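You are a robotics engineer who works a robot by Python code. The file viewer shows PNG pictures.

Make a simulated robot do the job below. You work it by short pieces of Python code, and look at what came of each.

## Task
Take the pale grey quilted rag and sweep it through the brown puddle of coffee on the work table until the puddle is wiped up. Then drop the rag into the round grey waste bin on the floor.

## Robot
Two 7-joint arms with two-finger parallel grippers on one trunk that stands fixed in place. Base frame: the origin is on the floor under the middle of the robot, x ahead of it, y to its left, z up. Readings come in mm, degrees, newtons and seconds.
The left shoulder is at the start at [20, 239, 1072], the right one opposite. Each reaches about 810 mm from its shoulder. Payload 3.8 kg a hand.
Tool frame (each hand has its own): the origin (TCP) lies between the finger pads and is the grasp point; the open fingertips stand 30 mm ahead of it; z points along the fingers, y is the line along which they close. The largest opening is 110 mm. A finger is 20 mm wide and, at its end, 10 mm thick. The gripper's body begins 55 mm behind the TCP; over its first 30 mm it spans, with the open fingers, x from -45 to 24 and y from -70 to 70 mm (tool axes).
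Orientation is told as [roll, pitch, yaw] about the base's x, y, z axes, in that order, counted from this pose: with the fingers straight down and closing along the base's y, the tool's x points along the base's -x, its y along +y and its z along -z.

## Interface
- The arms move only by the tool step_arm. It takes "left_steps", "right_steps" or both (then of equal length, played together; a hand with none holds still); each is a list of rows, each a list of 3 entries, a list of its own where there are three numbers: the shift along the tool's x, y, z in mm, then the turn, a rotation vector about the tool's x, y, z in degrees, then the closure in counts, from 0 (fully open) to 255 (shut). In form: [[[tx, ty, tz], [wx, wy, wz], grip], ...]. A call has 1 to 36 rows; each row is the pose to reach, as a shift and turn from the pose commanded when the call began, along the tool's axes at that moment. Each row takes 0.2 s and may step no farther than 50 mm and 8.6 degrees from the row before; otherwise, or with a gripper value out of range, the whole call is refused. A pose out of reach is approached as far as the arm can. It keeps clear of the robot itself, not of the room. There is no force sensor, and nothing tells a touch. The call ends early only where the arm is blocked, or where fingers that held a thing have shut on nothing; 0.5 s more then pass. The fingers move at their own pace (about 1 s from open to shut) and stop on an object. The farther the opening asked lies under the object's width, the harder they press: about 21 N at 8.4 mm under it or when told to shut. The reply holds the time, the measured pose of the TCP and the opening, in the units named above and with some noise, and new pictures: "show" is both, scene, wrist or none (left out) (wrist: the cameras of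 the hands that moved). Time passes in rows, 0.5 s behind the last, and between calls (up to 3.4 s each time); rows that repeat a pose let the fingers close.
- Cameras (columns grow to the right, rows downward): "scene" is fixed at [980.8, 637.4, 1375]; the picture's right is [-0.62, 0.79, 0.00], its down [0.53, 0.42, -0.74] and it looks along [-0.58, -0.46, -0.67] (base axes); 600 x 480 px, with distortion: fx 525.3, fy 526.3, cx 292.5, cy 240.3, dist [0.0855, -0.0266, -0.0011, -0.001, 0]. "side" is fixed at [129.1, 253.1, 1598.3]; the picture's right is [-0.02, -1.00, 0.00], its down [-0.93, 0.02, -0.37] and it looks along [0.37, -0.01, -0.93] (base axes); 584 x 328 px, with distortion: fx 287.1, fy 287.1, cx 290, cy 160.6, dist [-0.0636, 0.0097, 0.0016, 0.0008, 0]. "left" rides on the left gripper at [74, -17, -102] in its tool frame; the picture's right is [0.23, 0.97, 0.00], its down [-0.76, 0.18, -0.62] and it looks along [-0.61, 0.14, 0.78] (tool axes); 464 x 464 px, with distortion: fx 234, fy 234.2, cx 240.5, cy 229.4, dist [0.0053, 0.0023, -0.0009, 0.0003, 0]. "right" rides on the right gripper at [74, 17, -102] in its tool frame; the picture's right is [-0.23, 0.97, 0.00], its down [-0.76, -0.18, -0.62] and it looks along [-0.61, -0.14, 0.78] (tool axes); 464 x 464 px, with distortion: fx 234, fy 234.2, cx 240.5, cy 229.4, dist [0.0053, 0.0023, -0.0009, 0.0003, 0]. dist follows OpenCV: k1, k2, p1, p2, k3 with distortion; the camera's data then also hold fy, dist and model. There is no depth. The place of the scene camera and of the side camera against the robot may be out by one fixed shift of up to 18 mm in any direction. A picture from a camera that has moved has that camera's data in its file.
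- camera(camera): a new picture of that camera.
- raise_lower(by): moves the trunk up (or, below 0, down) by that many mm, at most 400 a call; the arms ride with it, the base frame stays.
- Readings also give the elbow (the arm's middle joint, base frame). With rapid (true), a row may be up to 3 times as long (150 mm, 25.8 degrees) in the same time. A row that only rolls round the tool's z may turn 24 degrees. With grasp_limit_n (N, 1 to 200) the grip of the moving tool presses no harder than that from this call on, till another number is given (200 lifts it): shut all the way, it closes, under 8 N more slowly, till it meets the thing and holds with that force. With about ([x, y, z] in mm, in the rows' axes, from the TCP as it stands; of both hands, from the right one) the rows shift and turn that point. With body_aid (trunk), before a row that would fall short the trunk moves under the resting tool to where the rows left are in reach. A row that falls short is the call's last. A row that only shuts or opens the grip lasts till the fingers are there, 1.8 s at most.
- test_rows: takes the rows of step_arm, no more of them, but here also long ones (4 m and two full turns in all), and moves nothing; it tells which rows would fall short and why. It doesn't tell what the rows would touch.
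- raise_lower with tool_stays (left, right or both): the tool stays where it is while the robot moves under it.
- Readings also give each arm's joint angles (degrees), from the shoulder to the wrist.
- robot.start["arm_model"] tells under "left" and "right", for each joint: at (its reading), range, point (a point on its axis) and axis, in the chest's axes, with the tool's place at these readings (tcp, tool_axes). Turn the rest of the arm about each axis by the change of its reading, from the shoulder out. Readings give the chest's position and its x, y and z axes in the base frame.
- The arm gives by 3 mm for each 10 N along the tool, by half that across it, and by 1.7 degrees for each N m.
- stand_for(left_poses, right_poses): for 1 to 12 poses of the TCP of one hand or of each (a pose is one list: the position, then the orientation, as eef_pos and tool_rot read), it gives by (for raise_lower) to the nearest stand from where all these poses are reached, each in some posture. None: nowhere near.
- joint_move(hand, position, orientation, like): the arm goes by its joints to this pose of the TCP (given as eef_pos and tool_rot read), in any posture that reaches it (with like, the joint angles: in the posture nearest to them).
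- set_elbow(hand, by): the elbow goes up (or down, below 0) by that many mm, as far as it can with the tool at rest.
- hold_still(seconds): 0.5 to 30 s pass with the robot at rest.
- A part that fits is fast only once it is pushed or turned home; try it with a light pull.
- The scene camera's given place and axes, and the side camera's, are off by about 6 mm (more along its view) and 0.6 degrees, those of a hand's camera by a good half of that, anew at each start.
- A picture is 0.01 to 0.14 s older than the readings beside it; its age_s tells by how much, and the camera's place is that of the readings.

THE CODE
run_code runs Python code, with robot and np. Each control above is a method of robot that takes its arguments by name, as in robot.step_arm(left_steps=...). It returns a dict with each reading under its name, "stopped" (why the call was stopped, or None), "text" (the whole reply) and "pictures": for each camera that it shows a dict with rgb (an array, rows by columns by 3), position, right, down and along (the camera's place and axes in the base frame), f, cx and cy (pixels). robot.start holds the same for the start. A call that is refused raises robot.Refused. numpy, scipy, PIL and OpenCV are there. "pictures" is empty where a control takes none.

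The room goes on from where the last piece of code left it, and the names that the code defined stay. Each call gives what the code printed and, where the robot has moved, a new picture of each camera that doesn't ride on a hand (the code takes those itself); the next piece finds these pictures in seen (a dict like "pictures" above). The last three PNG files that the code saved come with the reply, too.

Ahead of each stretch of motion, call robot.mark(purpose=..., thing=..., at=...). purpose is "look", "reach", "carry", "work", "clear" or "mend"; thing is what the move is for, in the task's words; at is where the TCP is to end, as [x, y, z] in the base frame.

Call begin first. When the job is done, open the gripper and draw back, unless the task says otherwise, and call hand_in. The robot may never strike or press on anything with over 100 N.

Request:
begin()

```text
The code runs in /workdir/runs/start0.
clock: 0.0
left_eef_pos: [352.4, 411.6, 939.9]
left_tool_rot: [0.0, -0.1, 0.1]
left_grip_width: 110.2
left_joint angles: [51.3, 77.2, -35.4, 116.0, 90.0, -108.4, 35.0]
left_elbow: [105.2, 549.7, 1036.4]
right_eef_pos: [421.7, 3.5, 957.2]
right_tool_rot: [0.0, 0.0, 0.1]
right_grip_width: 110.0
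right_joint angles: [88.6, 11.7, -75.0, 91.8, -90.9, 104.8, -100.2]
right_elbow: [345.4, -276.0, 1074.6]
trunk travel left (down, up): [-169.0, 401.0]
chest position: [-0.6, 0.1, 1071.6]
chest axes: [[1.0, 0.0, 0.0], [0.0, 1.0, 0.0], [0.0, 0.0, 1.0]]
at 0 s; pictures: scene, side
```

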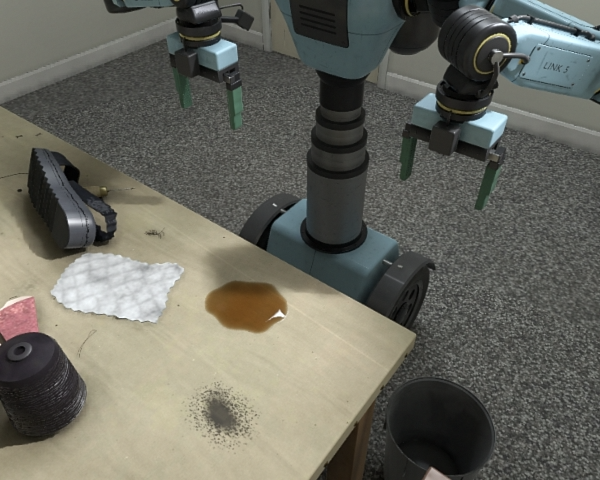

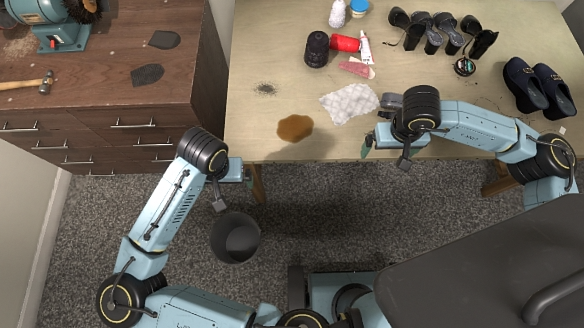

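```python
import cv2, json
from PIL import Image
print(robot.start.keys())
P={}
for c in ['scene','side','left','right']:
    r=robot.camera(camera=c)
    P[c]=r['pictures'][c]
    print(c,{k:v for k,v in P[c].items() if k!='rgb'})
def save(im,name,s=2,box=None):
    if box: im=im[box[1]:box[3],box[0]:box[2]]
    Image.fromarray(cv2.resize(np.asarray(im,np.uint8),None,fx=s,fy=s,interpolation=cv2.INTER_CUBIC)).save(name)
save(P['scene']['rgb'],'a.png',2);save(P['side']['rgb'],'b.png',3)
save(np.hstack([P['left']['rgb'],P['right']['rgb']]),'c.png',2)
print(robot.start['arm_model'])
```

```text
dict_keys(['stopped', 'text', 'clock', 'left_eef_pos', 'left_tool_rot', 'left_grip_width', 'left_joint angles', 'left_elbow', 'right_eef_pos', 'right_tool_rot', 'right_grip_width', 'right_joint angles', 'right_elbow', 'trunk travel left (down, up)', 'chest position', 'chest axes', 'pictures', 'arm_model'])
scene {'position': array([ 980.8,  637.4, 1375. ]), 'right': array([-0.6178,  0.7863,  0.    ]), 'down': array([ 0.5298,  0.4163, -0.7389]), 'along': array([-0.581 , -0.4565, -0.6738]), 'f': 525.3, 'cx': 292.5, 'cy': 240.3, 'fy': 526.3, 'dist': array([ 0.0855, -0.0266, -0.0011, -0.001 ,  0.    ]), 'model': 'radial', 'age_s': 0.041}
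side {'position': array([ 129.1,  253.1, 1598.3]), 'right': array([-0.0229, -0.9997,  0.    ]), 'down': array([-0.9297,  0.0213, -0.3677]), 'along': array([ 0.3676, -0.0084, -0.93  ]), 'f': 287.1, 'cx': 290.0, 'cy': 160.6, 'fy': 287.1, 'dist': array([-0.0636,  0.0097,  0.0016,  0.0008,  0.    ]), 'model': 'radial', 'age_s': 0.033}
left {'position': array([ 279.1,  394.5, 1041.5]), 'right': array([-2.287e-01,  9.735e-01,  6.000e-04]), 'down': array([0.7613, 0.1784, 0.6234]), 'along': array([ 0.6068,  0.143 , -0.782 ]), 'f': 234.0, 'cx': 240.5, 'cy': 229.4, 'fy': 234.2, 'dist': array([ 0.0053,  0.0023, -0.0009,  0.0003,  0.    ]), 'model': 'radial', 'age_s': 0.036}
right {'position': array([ 348.3,   18.6, 1059.5]), 'right': array([ 0.2263,  0.974 , -0.    ]), 'down': array([ 0.7605, -0.1766,  0.6249]), 'along': array([ 0.6087, -0.1414, -0.7808]), 'f': 234.0, 'cx': 240.5, 'cy': 229.4, 'fy': 234.2, 'dist': array([ 0.0053,  0.0023, -0.0009,  0.0003,  0.    ]), 'model': 'radial', 'age_s': 0.033}
{'left': {'at': [51.35, 77.17, -35.43, 116.04, 89.99, -108.38, 34.98], 'range': [[-66.0, 170.0], [-23.0, 147.0], [-147.0, 147.0], [2.0, 144.0], [-164.0, 164.0], [-115.0, 115.0], [-172.0, 172.0]], 'point': [[20.0, 169.8, 0.0], [20.0, 238.8, 0.0], [36.8, 333.1, -13.4], [104.0, 549.3, -36.3], [195.0, 521.8, -6.3], [352.4, 411.8, 57.5], [352.4, 411.8, 2.5]], 'axis': [[0.0, -1.0, 0.0], [0.6246, 0.0, 0.7809], [-0.1735, -0.975, 0.1387], [0.2584, -0.181, -0.9489], [-0.7777, 0.5437, -0.3155], [-0.573, -0.8195, 0.0001], [0.0, 0.0001, 1.0]], 'slides': [False, False, False, False, False, False, False], 'tcp': [352.4, 411.7, -132.5], 'tool_axes': [[-1.0, -0.0003, 0.0], [-0.0003, 1.0, -0.0001], [0.0, -0.0001, -1.0]]}, 'right': {'at': [88.64, 11.68, -75.0, 91.77, -90.9, 104.76, -100.2], 'range': [[-66.0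, 170.0], [-23.0, 147.0], [-147.0, 147.0], [2.0, 144.0], [-164.0, 164.0], [-115.0, 115.0], [-172.0, 172.0]], 'point': [[20.0, -169.8, 0.0], [20.0, -238.8, 0.0], [114.7, -258.4, -2.2], [341.6, -276.1, 0.0], [387.0, -190.6, 23.8], [421.7, 2.0, 75.4], [421.7, 2.0, 20.4]], 'axis': [[0.0, -1.0, 0.0], [-0.0237, 0.0, -0.9997], [0.979, -0.2025, -0.0232], [-0.0295, -0.2535, 0.9669], [0.1712, 0.9517, 0.2548], [-0.9842, 0.1771, 0.0], [-0.0001, -0.0001, -1.0]], 'slides': [False, False, False, False, False, False, False], 'tcp': [421.7, 2.0, -114.6], 'tool_axes': [[-1.0, 0.0, 0.0001], [0.0, 1.0, -0.0001], [-0.0001, -0.0001, -1.0]]}}
at 0 s; pictures: a.png, b.png, c.png
```

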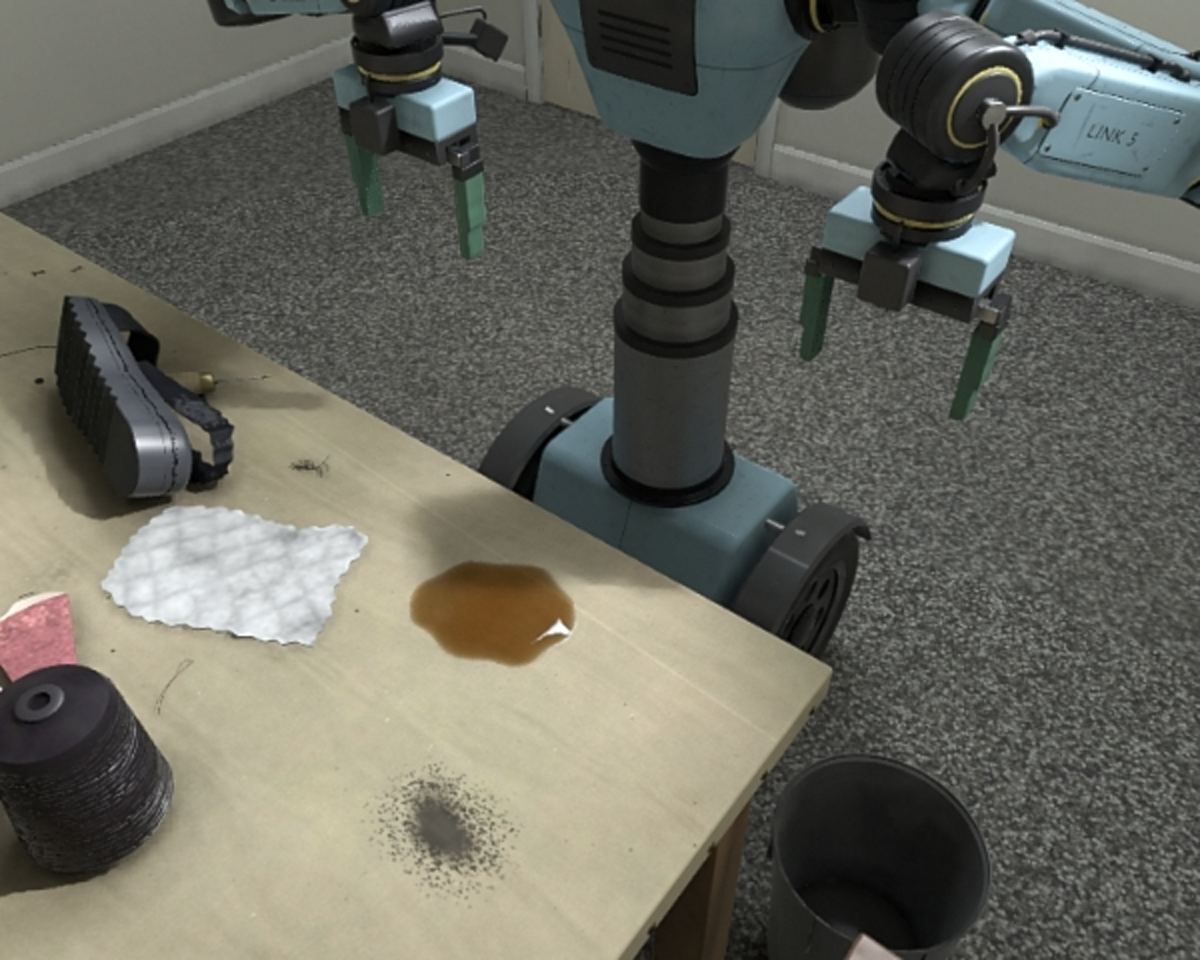

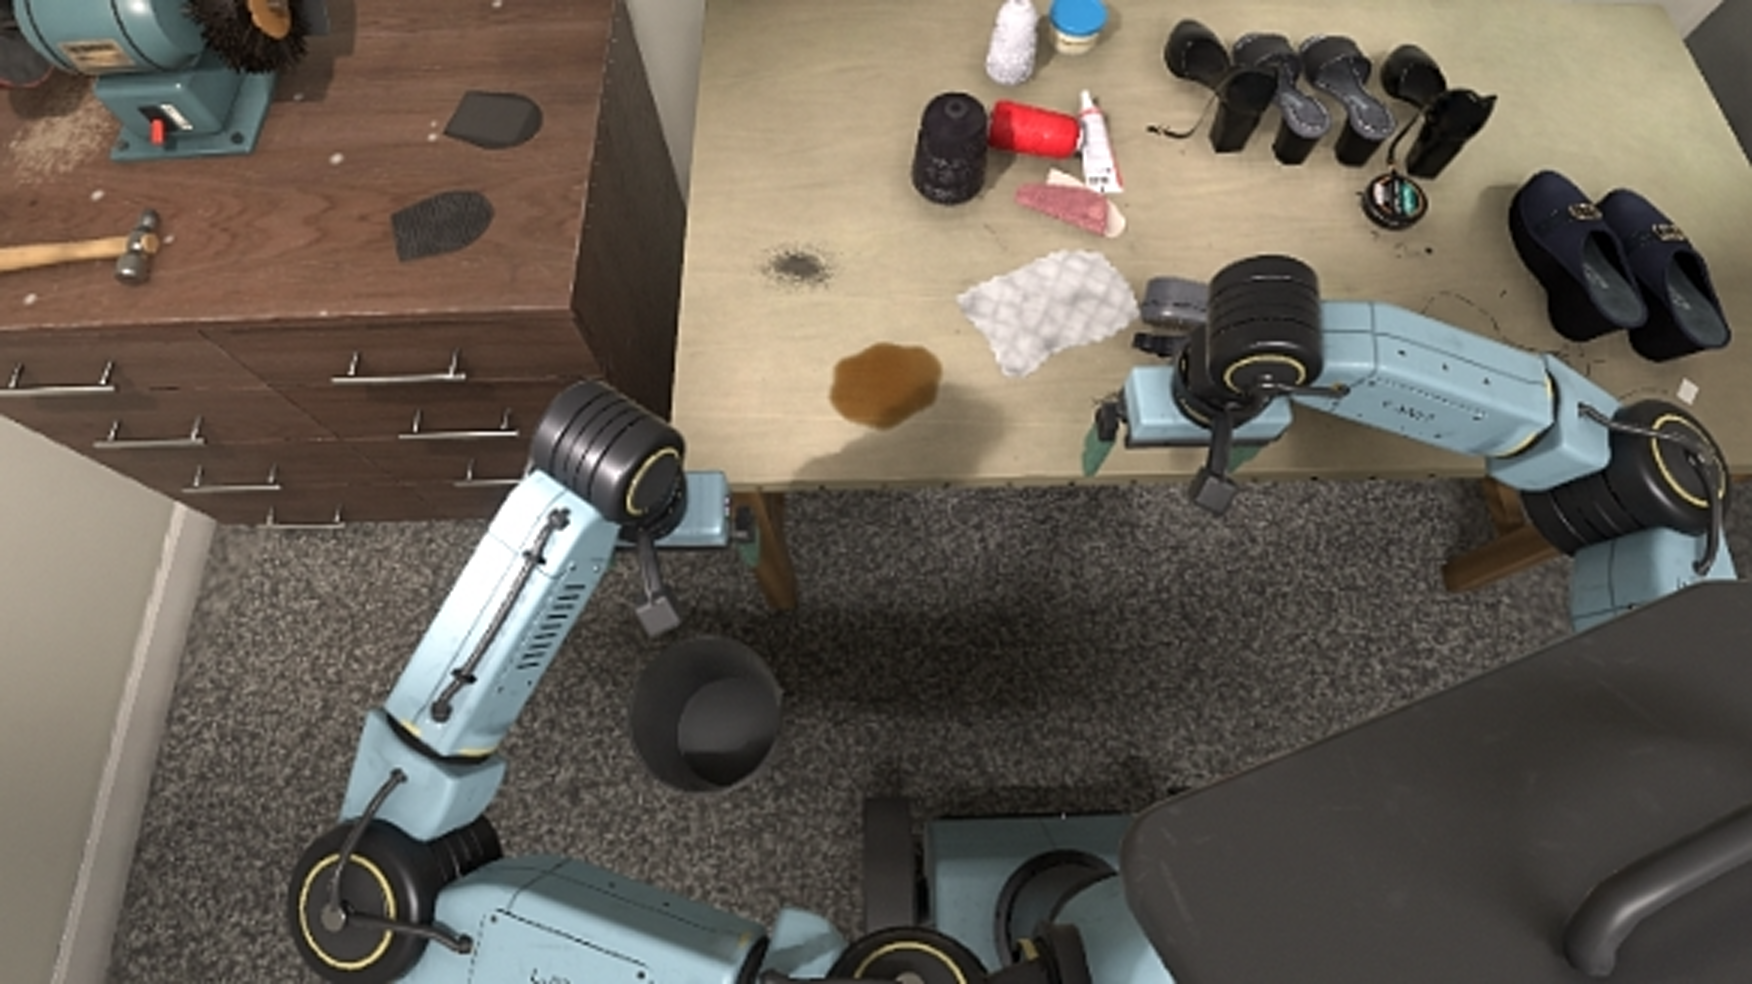

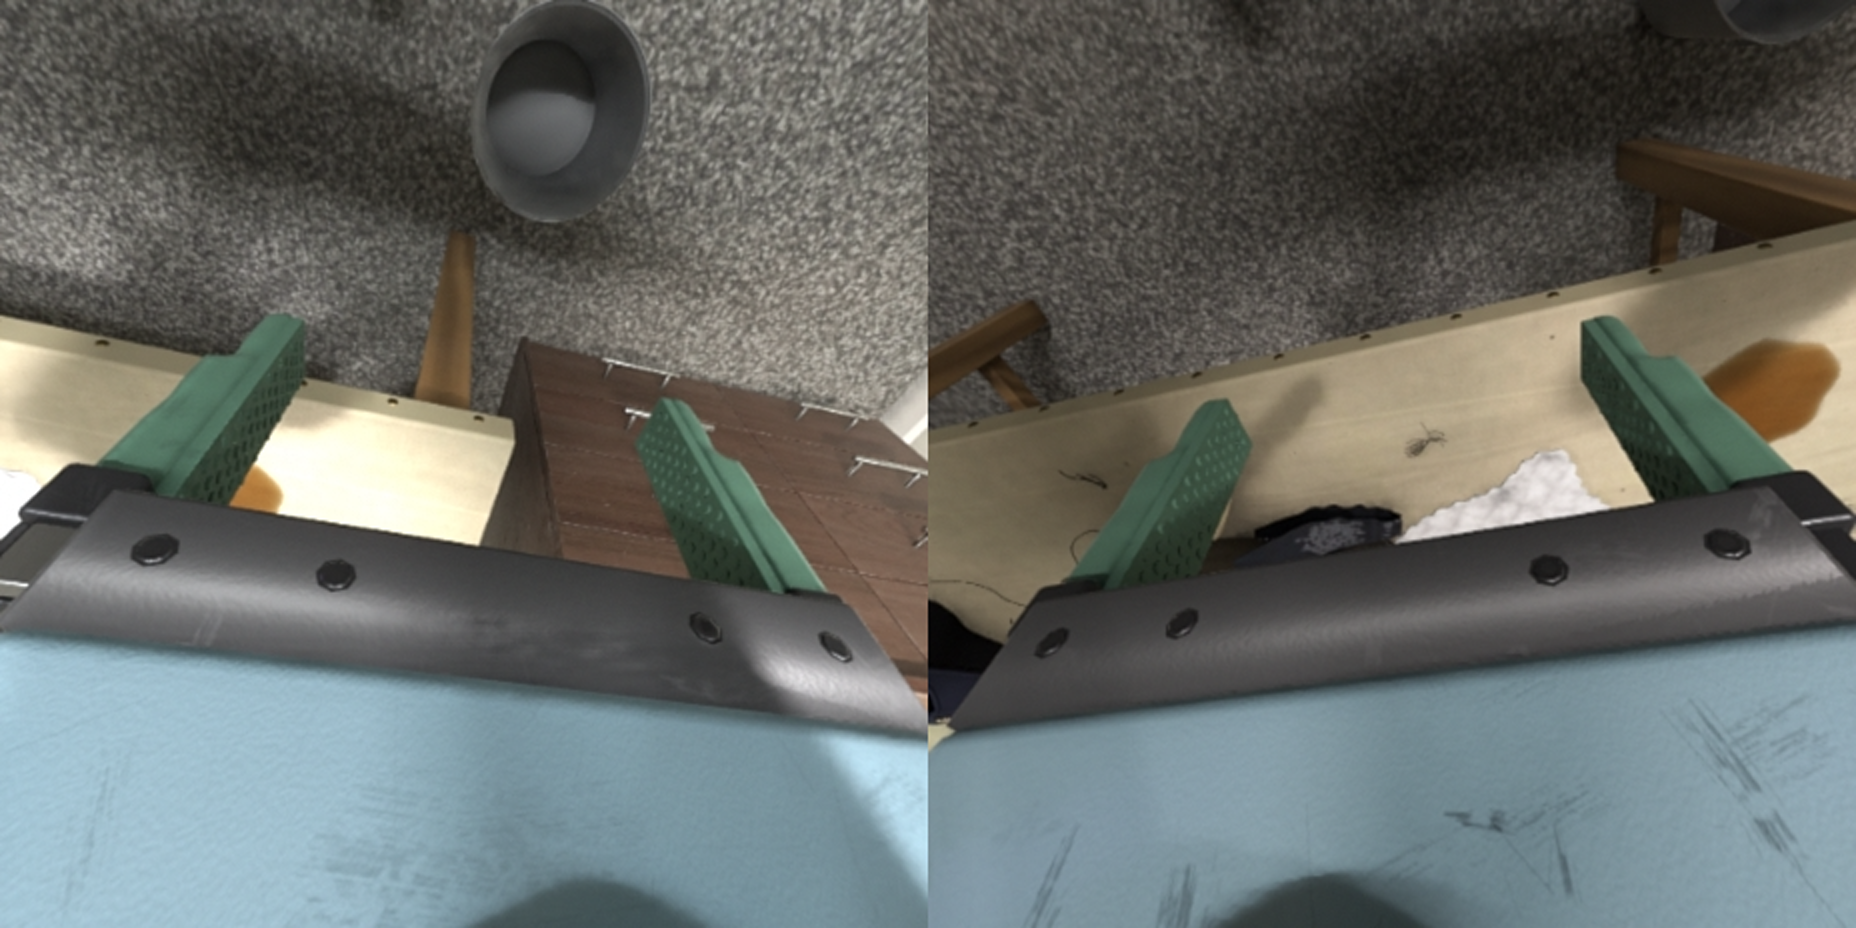

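```python
from scipy.spatial.transform import Rotation as Rot
def KK(c): return np.array([[c['f'],0,c['cx']],[0,c.get('fy',c['f']),c['cy']],[0,0,1.]])
def RR(c):
    M=np.array([c['right'],c['down'],c['along']],float);u,_,v=np.linalg.svd(M);return u@v
def ray(c,uv):
    p=cv2.undistortPoints(np.array([[uv]],float),KK(c),np.array(c['dist'],float))[0,0]
    d=RR(c).T@np.array([p[0],p[1],1]);return np.array(c['position'],float),d/np.linalg.norm(d)
def proj(c,X):
    X=np.atleast_2d(np.array(X,float));Y=(X-c['position'])@RR(c).T
    return cv2.projectPoints(Y,np.zeros(3),np.zeros(3),KK(c),np.array(c['dist'],float))[0][:,0]
def onz(c,uv,z):
    o,d=ray(c,uv);return o+d*(z-o[2])/d[2]
def tri(obs):
    A=np.zeros((3,3));b=np.zeros(3);rs=[ray(c,uv) for c,uv in obs]
    for o,d in rs:
        M=np.eye(3)-np.outer(d,d);A+=M;b+=M@o
    X=np.linalg.solve(A,b)
    return X.round(1),[round(float(np.linalg.norm(np.cross(X-o,d))),1) for o,d in rs]
def px(x,y,s): return ((x+.5)/s-.5,(y+.5)/s-.5)
S,D,L,R_=P['scene'],P['side'],P['left'],P['right']
print('corner',tri([(S,px(830,668,2)),(L,px(513,438,2))]))
print('ragc',tri([(S,px(367,540,2)),(D,px(1012,376,3)),(R_,px(1563-928,451,2))]))
print('ragl',tri([(S,px(312,645,2)),(D,px(958,298,3))]))
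print('thread',tri([(S,px(310,466,2)),(R_,px(1425-928,440,2))]))
print('spot',tri([(S,px(440,828,2)),(D,px(796,265,3))]))
print('dot',tri([(S,px(447,474,2)),(R_,px(1551-928,338,2))]))
print('dot',tri([(S,px(357,610,2)),(R_,px(1622-928,490,2))]))
for n,c in P.items():
    for h in ['left','right']:
        p=np.array(robot.start[h+'_eef_pos'])
        print(n,h,proj(c,[p+[0,60,-30],p+[0,-60,-30]]).round(1).tolist())
save(S['rgb'],'a.png',5,(30,220,320,360));save(D['rgb'],'b.png',8,(260,60,410,170));save(S['rgb'],'c.png',4,(150,50,520,230))
```

```text
corner (array([484.7, 473.9, 740. ]), [5.0, 5.0])
ragc (array([603.2,  91.2, 738.2]), [12.3, 11.2, 12.9])
ragl (array([703.6, 141.4, 727.5]), [6.3, 6.3])
thread (array([572.8, -14. , 739.1]), [9.7, 9.7])
spot (array([754.8, 332.6, 731.7]), [3.7, 3.7])
dot (array([505.9,  92.9, 737.6]), [9.1, 9.1])
dot (array([667.3, 149.5, 740.9]), [10.1, 10.1])
scene left [[473.8, 199.2], [399.2, 169.5]]
scene right [[229.5, 118.5], [179.8, 96.9]]
side left [[201.5, 180.5], [248.9, 179.5]]
side right [[361.3, 149.2], [407.2, 148.3]]
left left [[326.6, 210.9], [143.3, 173.1]]
left right [[-517.2, 181.3], [-1587.3, 58.1]]
right left [[26207.2, -9798.2], [2903.6, -997.4]]
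right right [[340.4, 171.7], [157.0, 209.3]]
at 0 s; pictures: a.png, b.png, c.png
```

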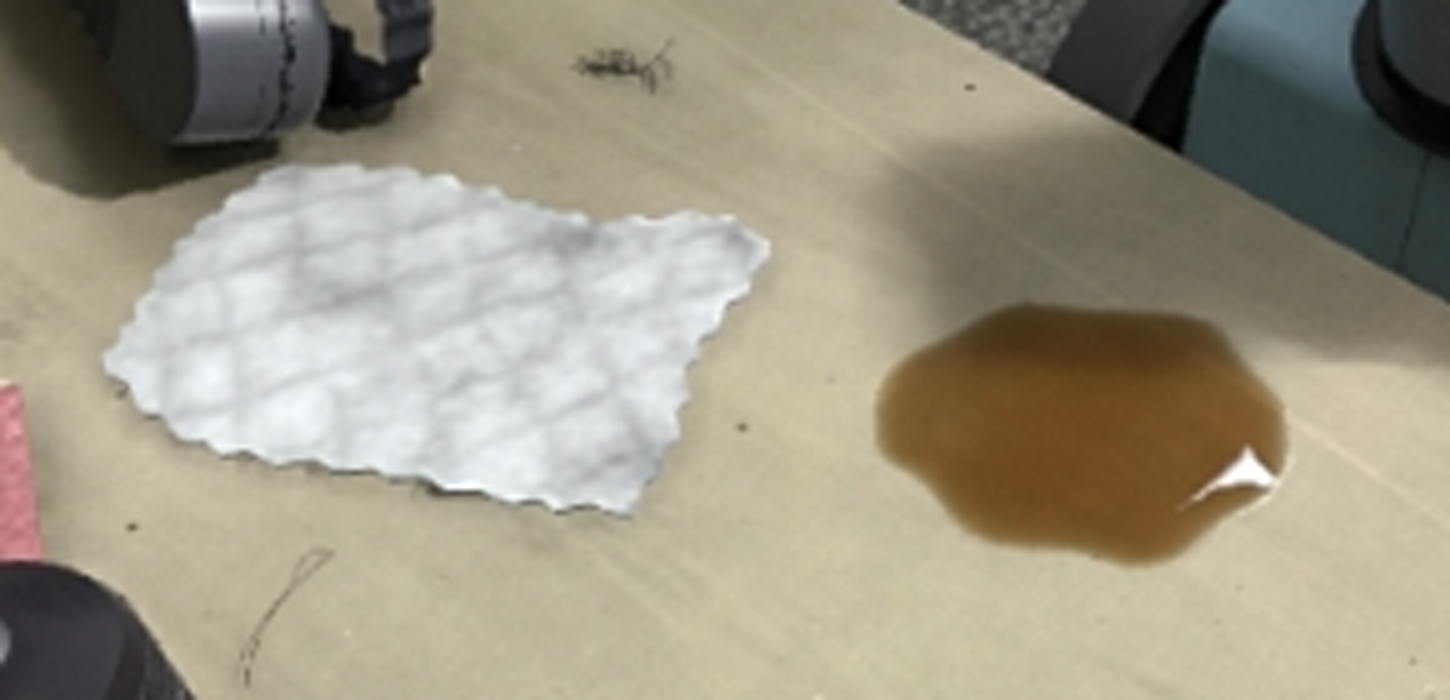

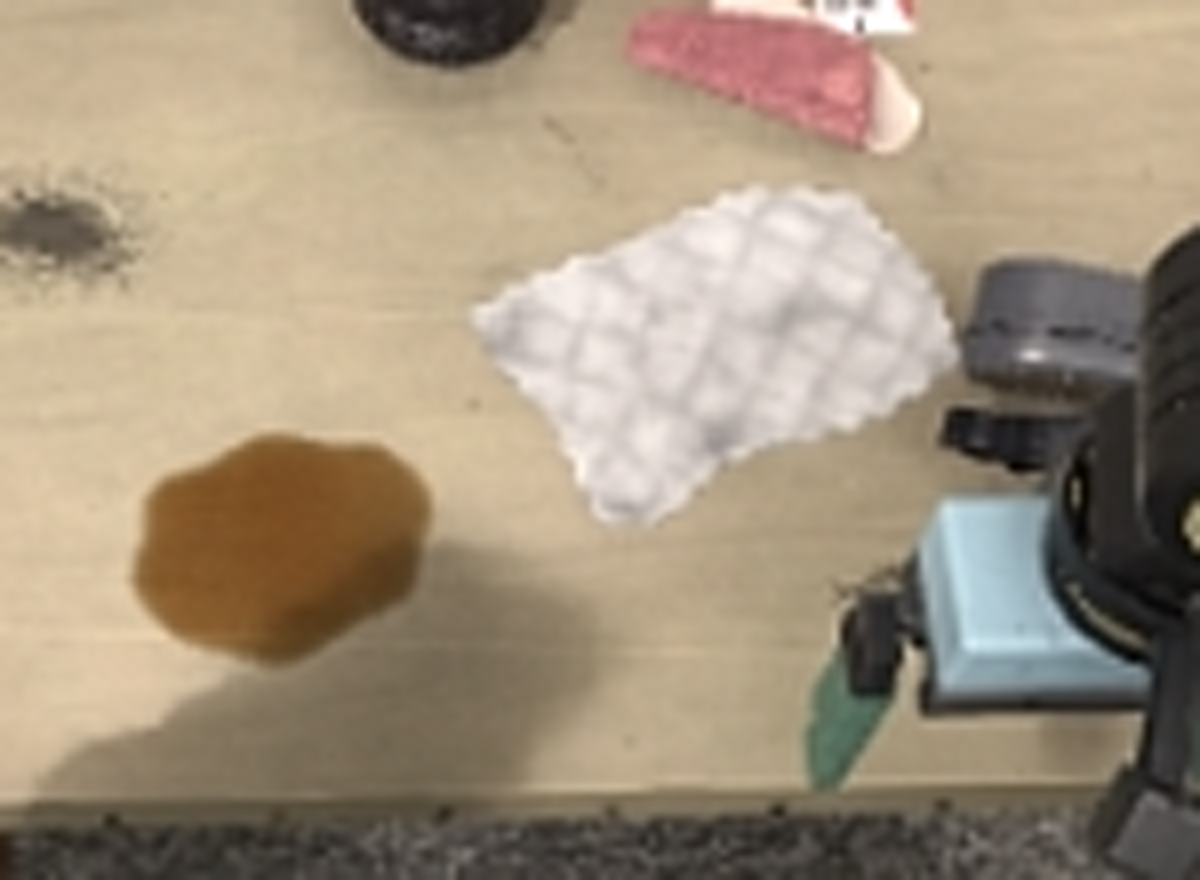

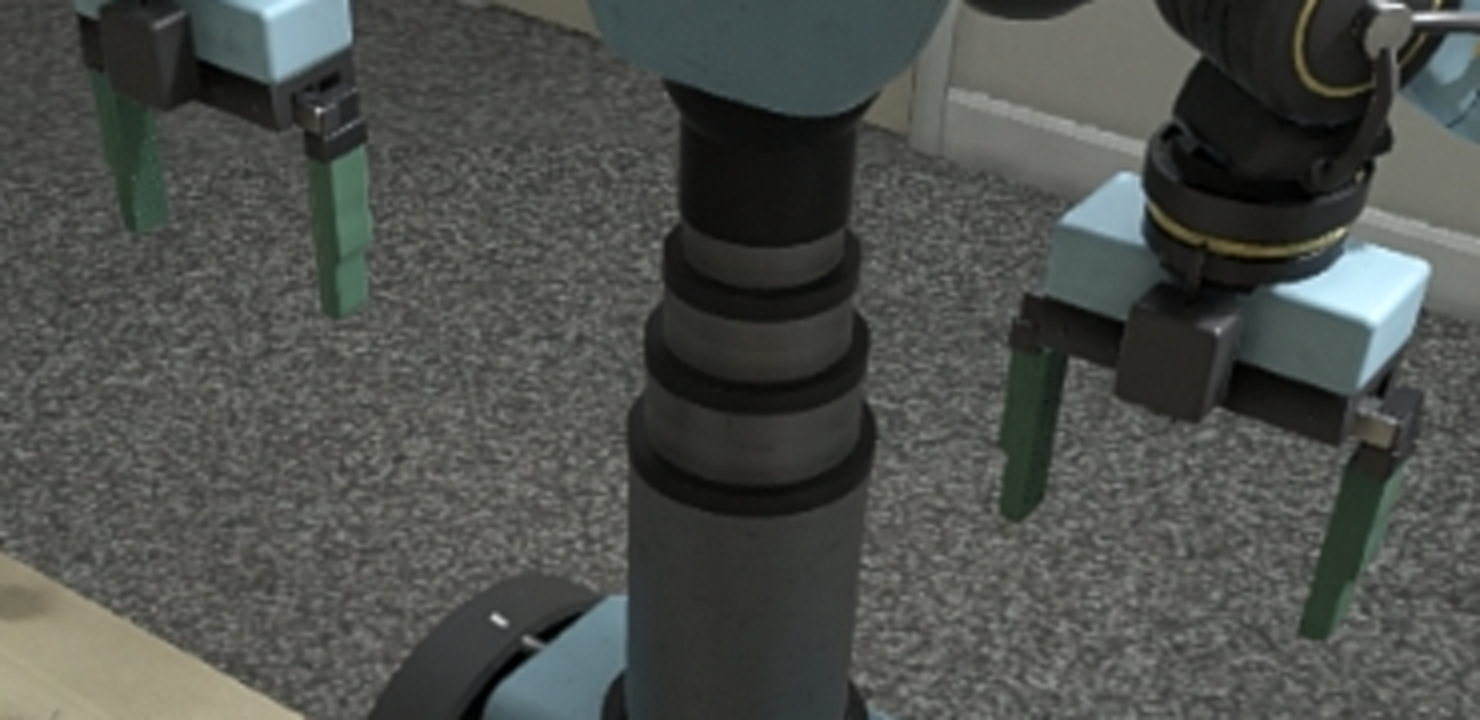

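```python
def grab(c,n=4):
    ps=[robot.camera(camera=c)['pictures'][c] for _ in range(n)]
    q=dict(ps[0]);q['rgb']=np.mean([p['rgb'] for p in ps],0).round().astype(np.uint8)
    for k in ['position','right','down','along']: q[k]=np.mean([p[k] for p in ps],0)
    return q
P={c:grab(c) for c in ['scene','side','left','right']}
S,D,L,R_=P['scene'],P['side'],P['left'],P['right']
print(L['position'],R_['position'])
def zoom(im,box,s,step=10,pts=None):
    o=cv2.resize(np.ascontiguousarray(im[box[1]:box[3],box[0]:box[2]]),None,fx=s,fy=s,interpolation=cv2.INTER_CUBIC)
    if pts is not None:
        for u,v in pts:
            cv2.drawMarker(o,(int((u-box[0]+.5)*s),int((v-box[1]+.5)*s)),(255,0,0),cv2.MARKER_CROSS,8,1)
    return o
Image.fromarray(zoom(L['rgb'],(0,130,380,280),5)).save('a.png')
Image.fromarray(zoom(R_['rgb'],(100,90,464,280),5)).save('b.png')
Image.fromarray(zoom(D['rgb'],(200,110,440,280),7)).save('c.png')
```

```text
[ 279.1  394.5 1041.5] [ 348.3   18.6 1059.5]
at 0 s; pictures: a.png, b.png, c.png
```

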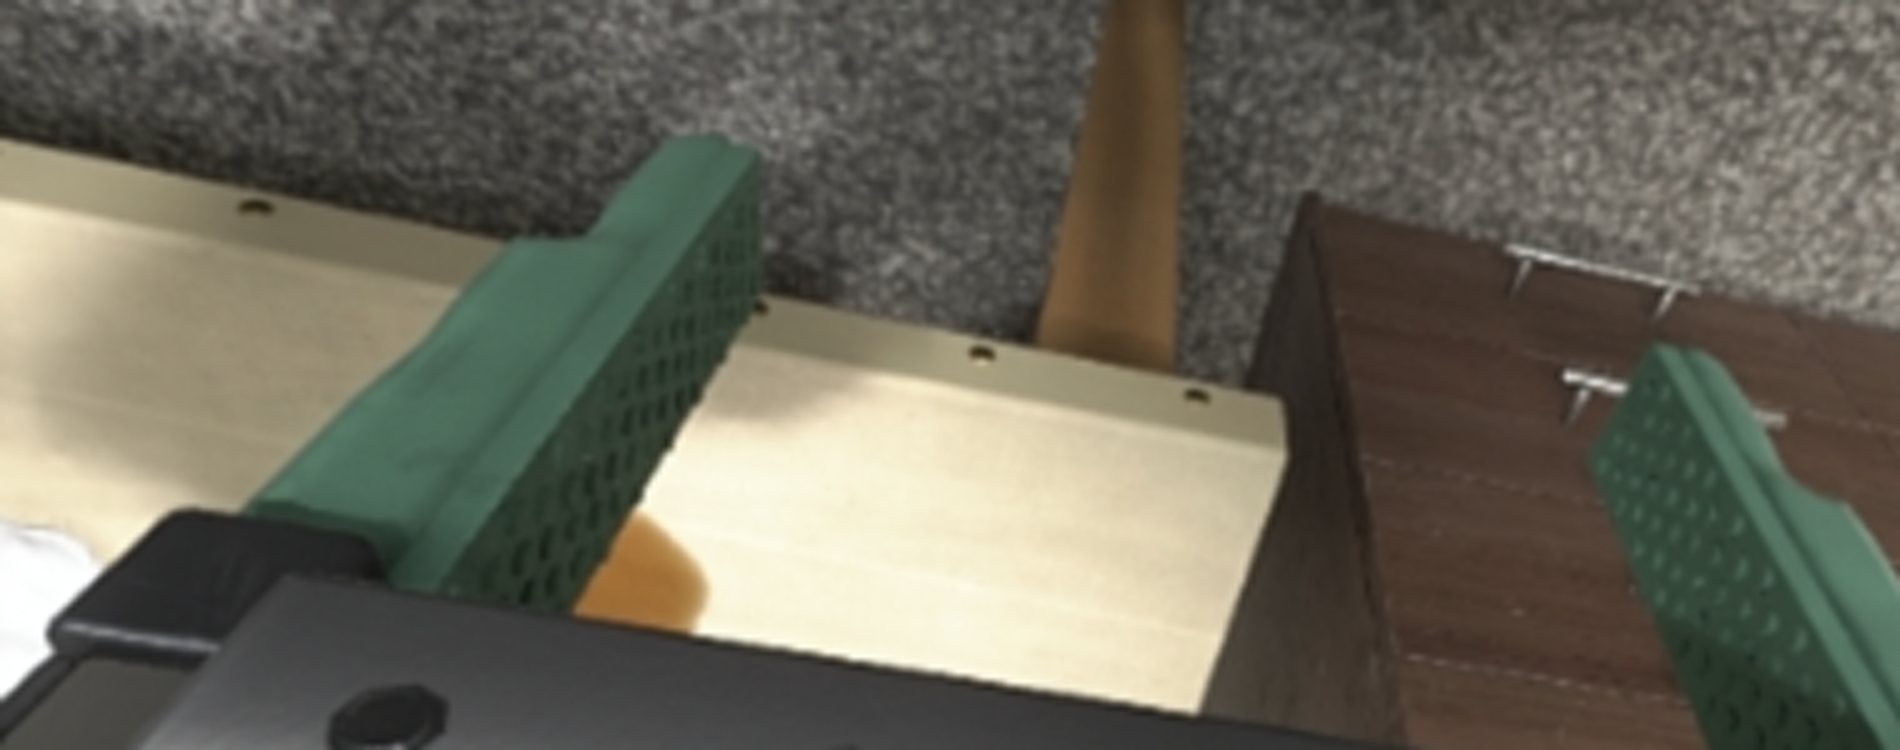

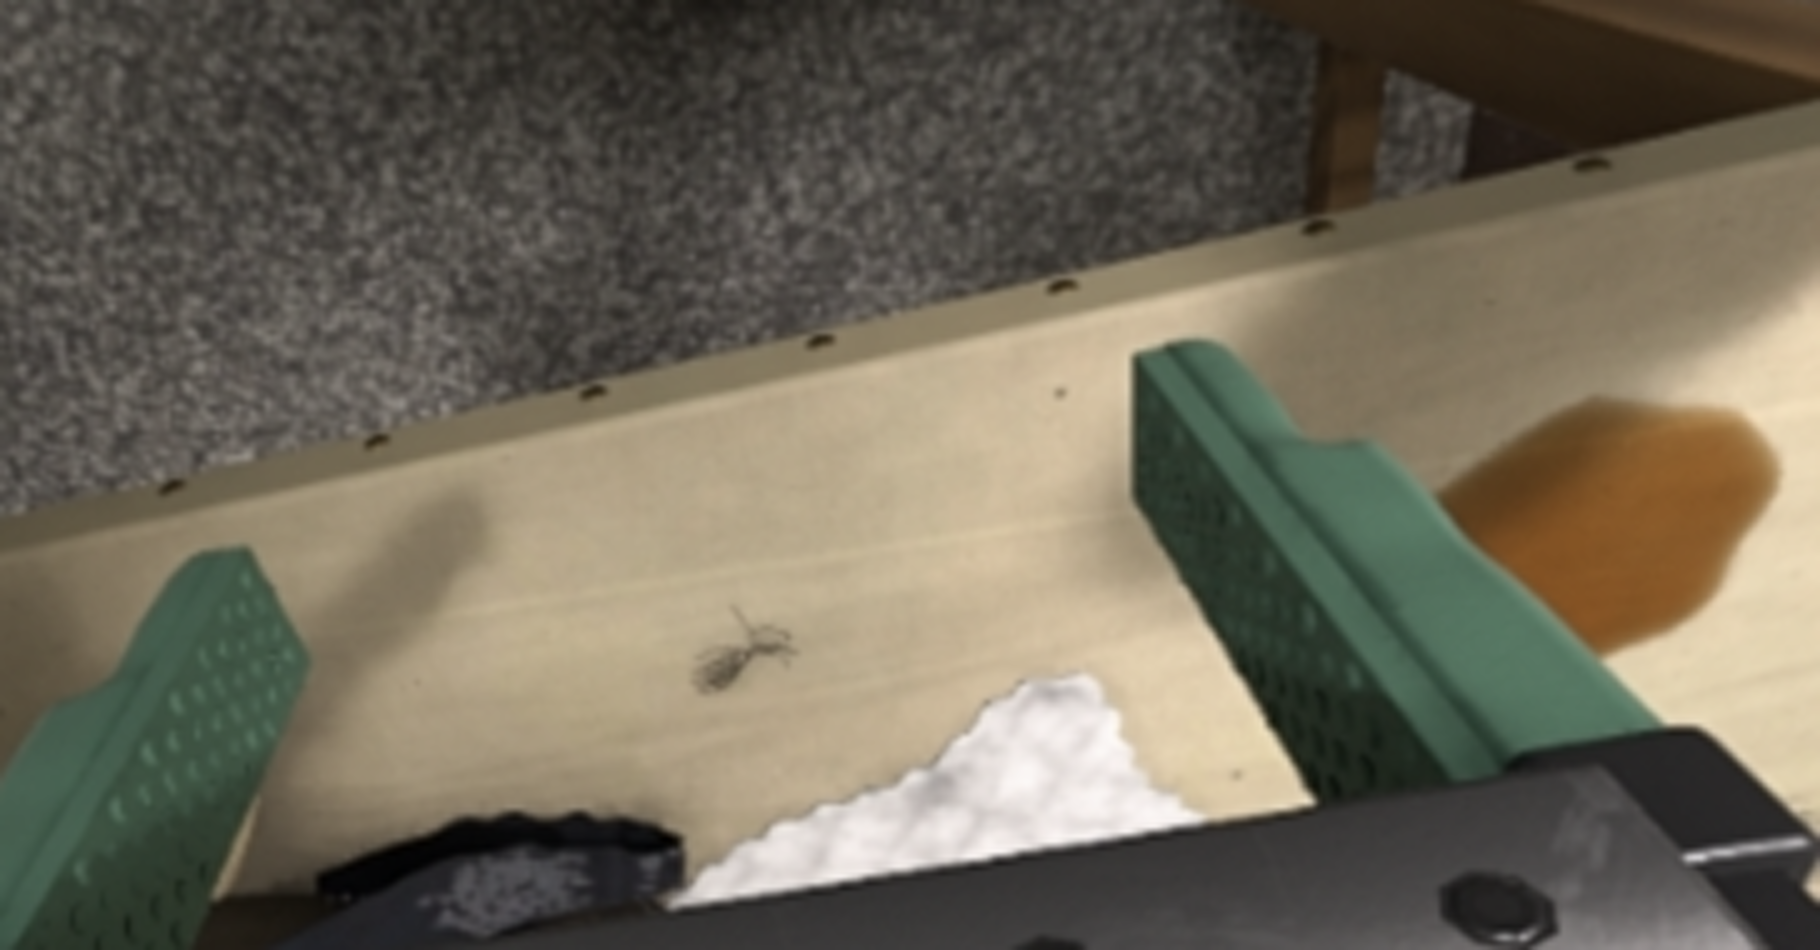

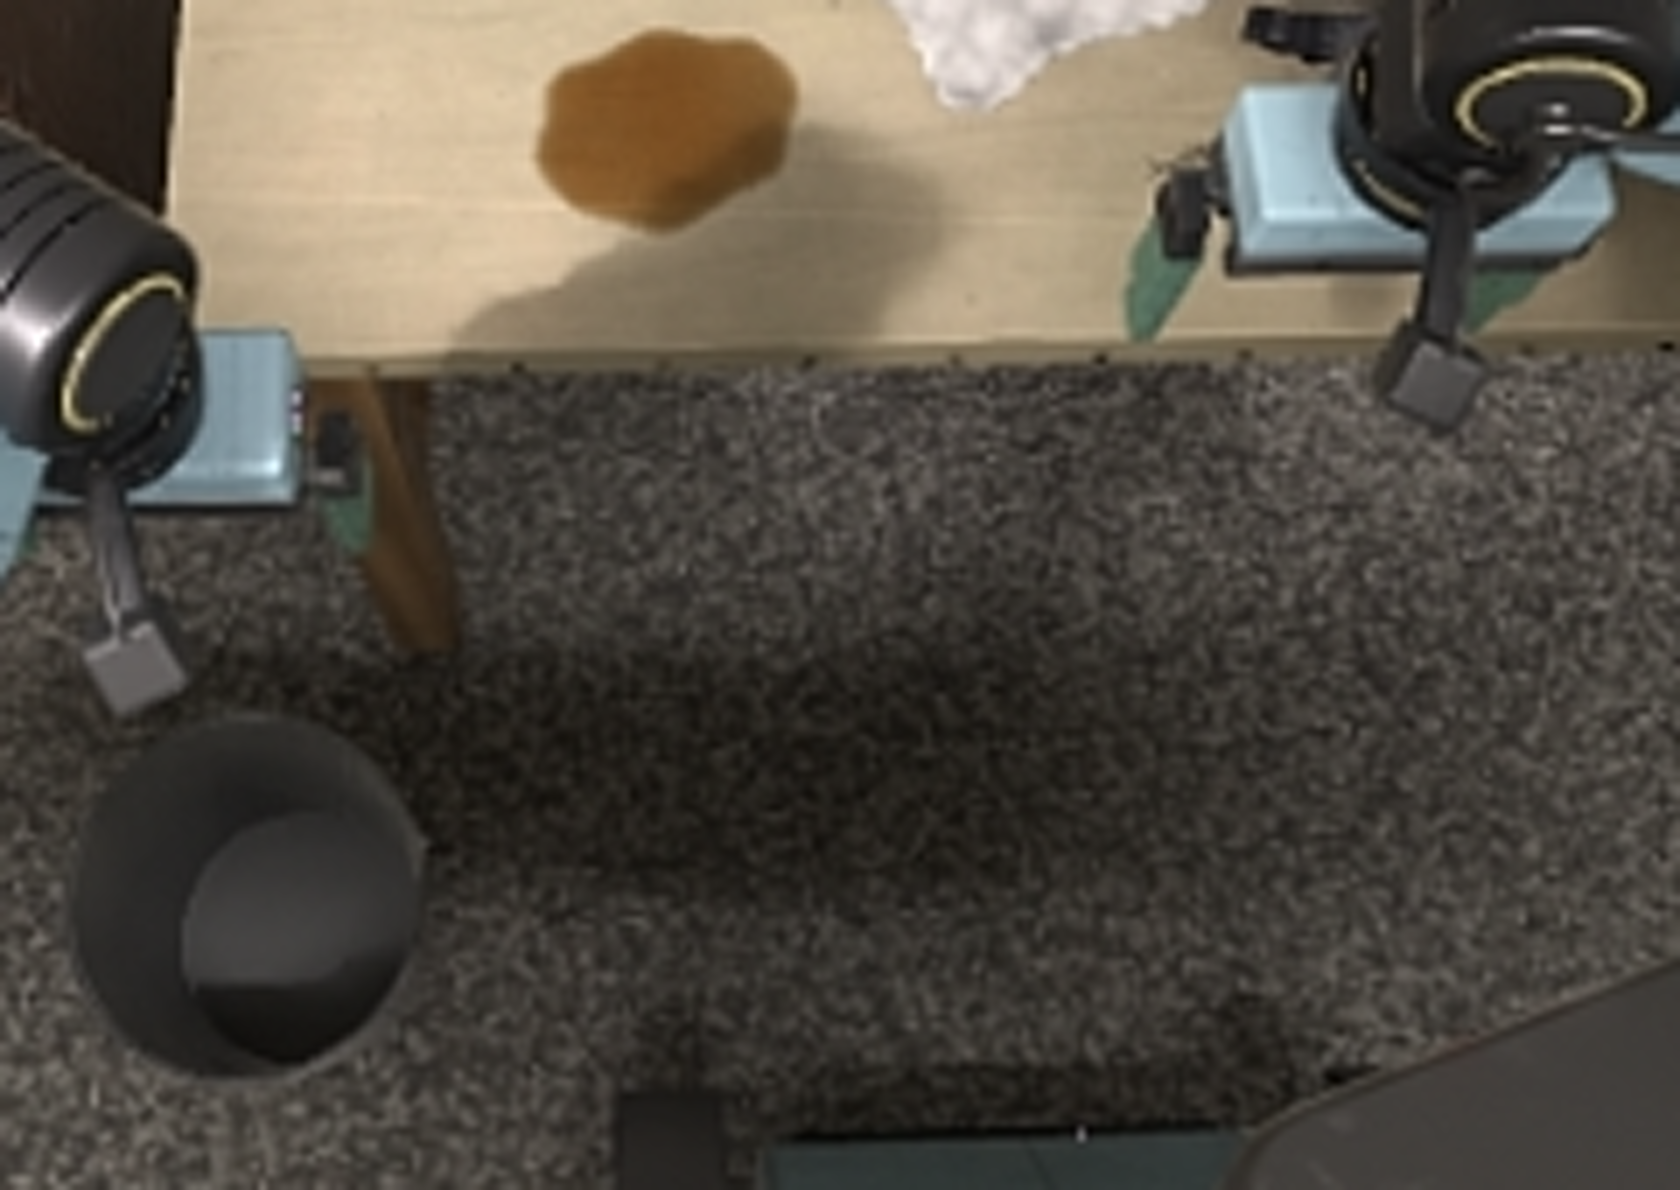

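```python
def zp(x,y,s,ox,oy): return ((x+.5)/s-.5+ox,(y+.5)/s-.5+oy)
dn=[zp(*p,7,200,110) for p in [(370,371),(518,368),(665,365),(810,362),(955,360),(1100,357),(1245,355),(1388,351),(1528,349),(1667,346)]]
ln=[zp(*p,5,0,130) for p in [(1196,396),(982,353),(757,308),(256,207)]]
rn=[zp(*p,5,100,90) for p in [(1591,165),(1318,229),(1062,288),(820,342),(594,393),(377,441),(172,487)]]
for c,l in [(D,dn),(L,ln),(R_,rn)]:
    print(np.array([onz(c,u,715) for u in l]).round(0))
Image.fromarray(zoom(S['rgb'],(280,300,520,480),6)).save('a.png')
Image.fromarray(zoom(D['rgb'],(240,50,400,165),10)).save('b.png')
Image.fromarray(np.hstack([zoom(S['rgb'],(165,70,255,140),10),zoom(S['rgb'],(390,150,500,220),10)])).save('c.png')
```

```text
[[ 474.  369.  715.]
 [ 474.  299.  715.]
 [ 474.  230.  715.]
 [ 474.  162.  715.]
 [ 473.   93.  715.]
 [ 473.   24.  715.]
 [ 473.  -46.  715.]
 [ 473. -115.  715.]
 [ 473. -184.  715.]
 [ 473. -252.  715.]]
[[490. 441. 715.]
 [490. 370. 715.]
 [490. 299. 715.]
 [489. 155. 715.]]
[[ 489.  236.  715.]
 [ 490.  165.  715.]
 [ 490.   94.  715.]
 [ 490.   22.  715.]
 [ 490.  -50.  715.]
 [ 490. -122.  715.]
 [ 490. -194.  715.]]
at 0 s; pictures: a.png, b.png, c.png
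```

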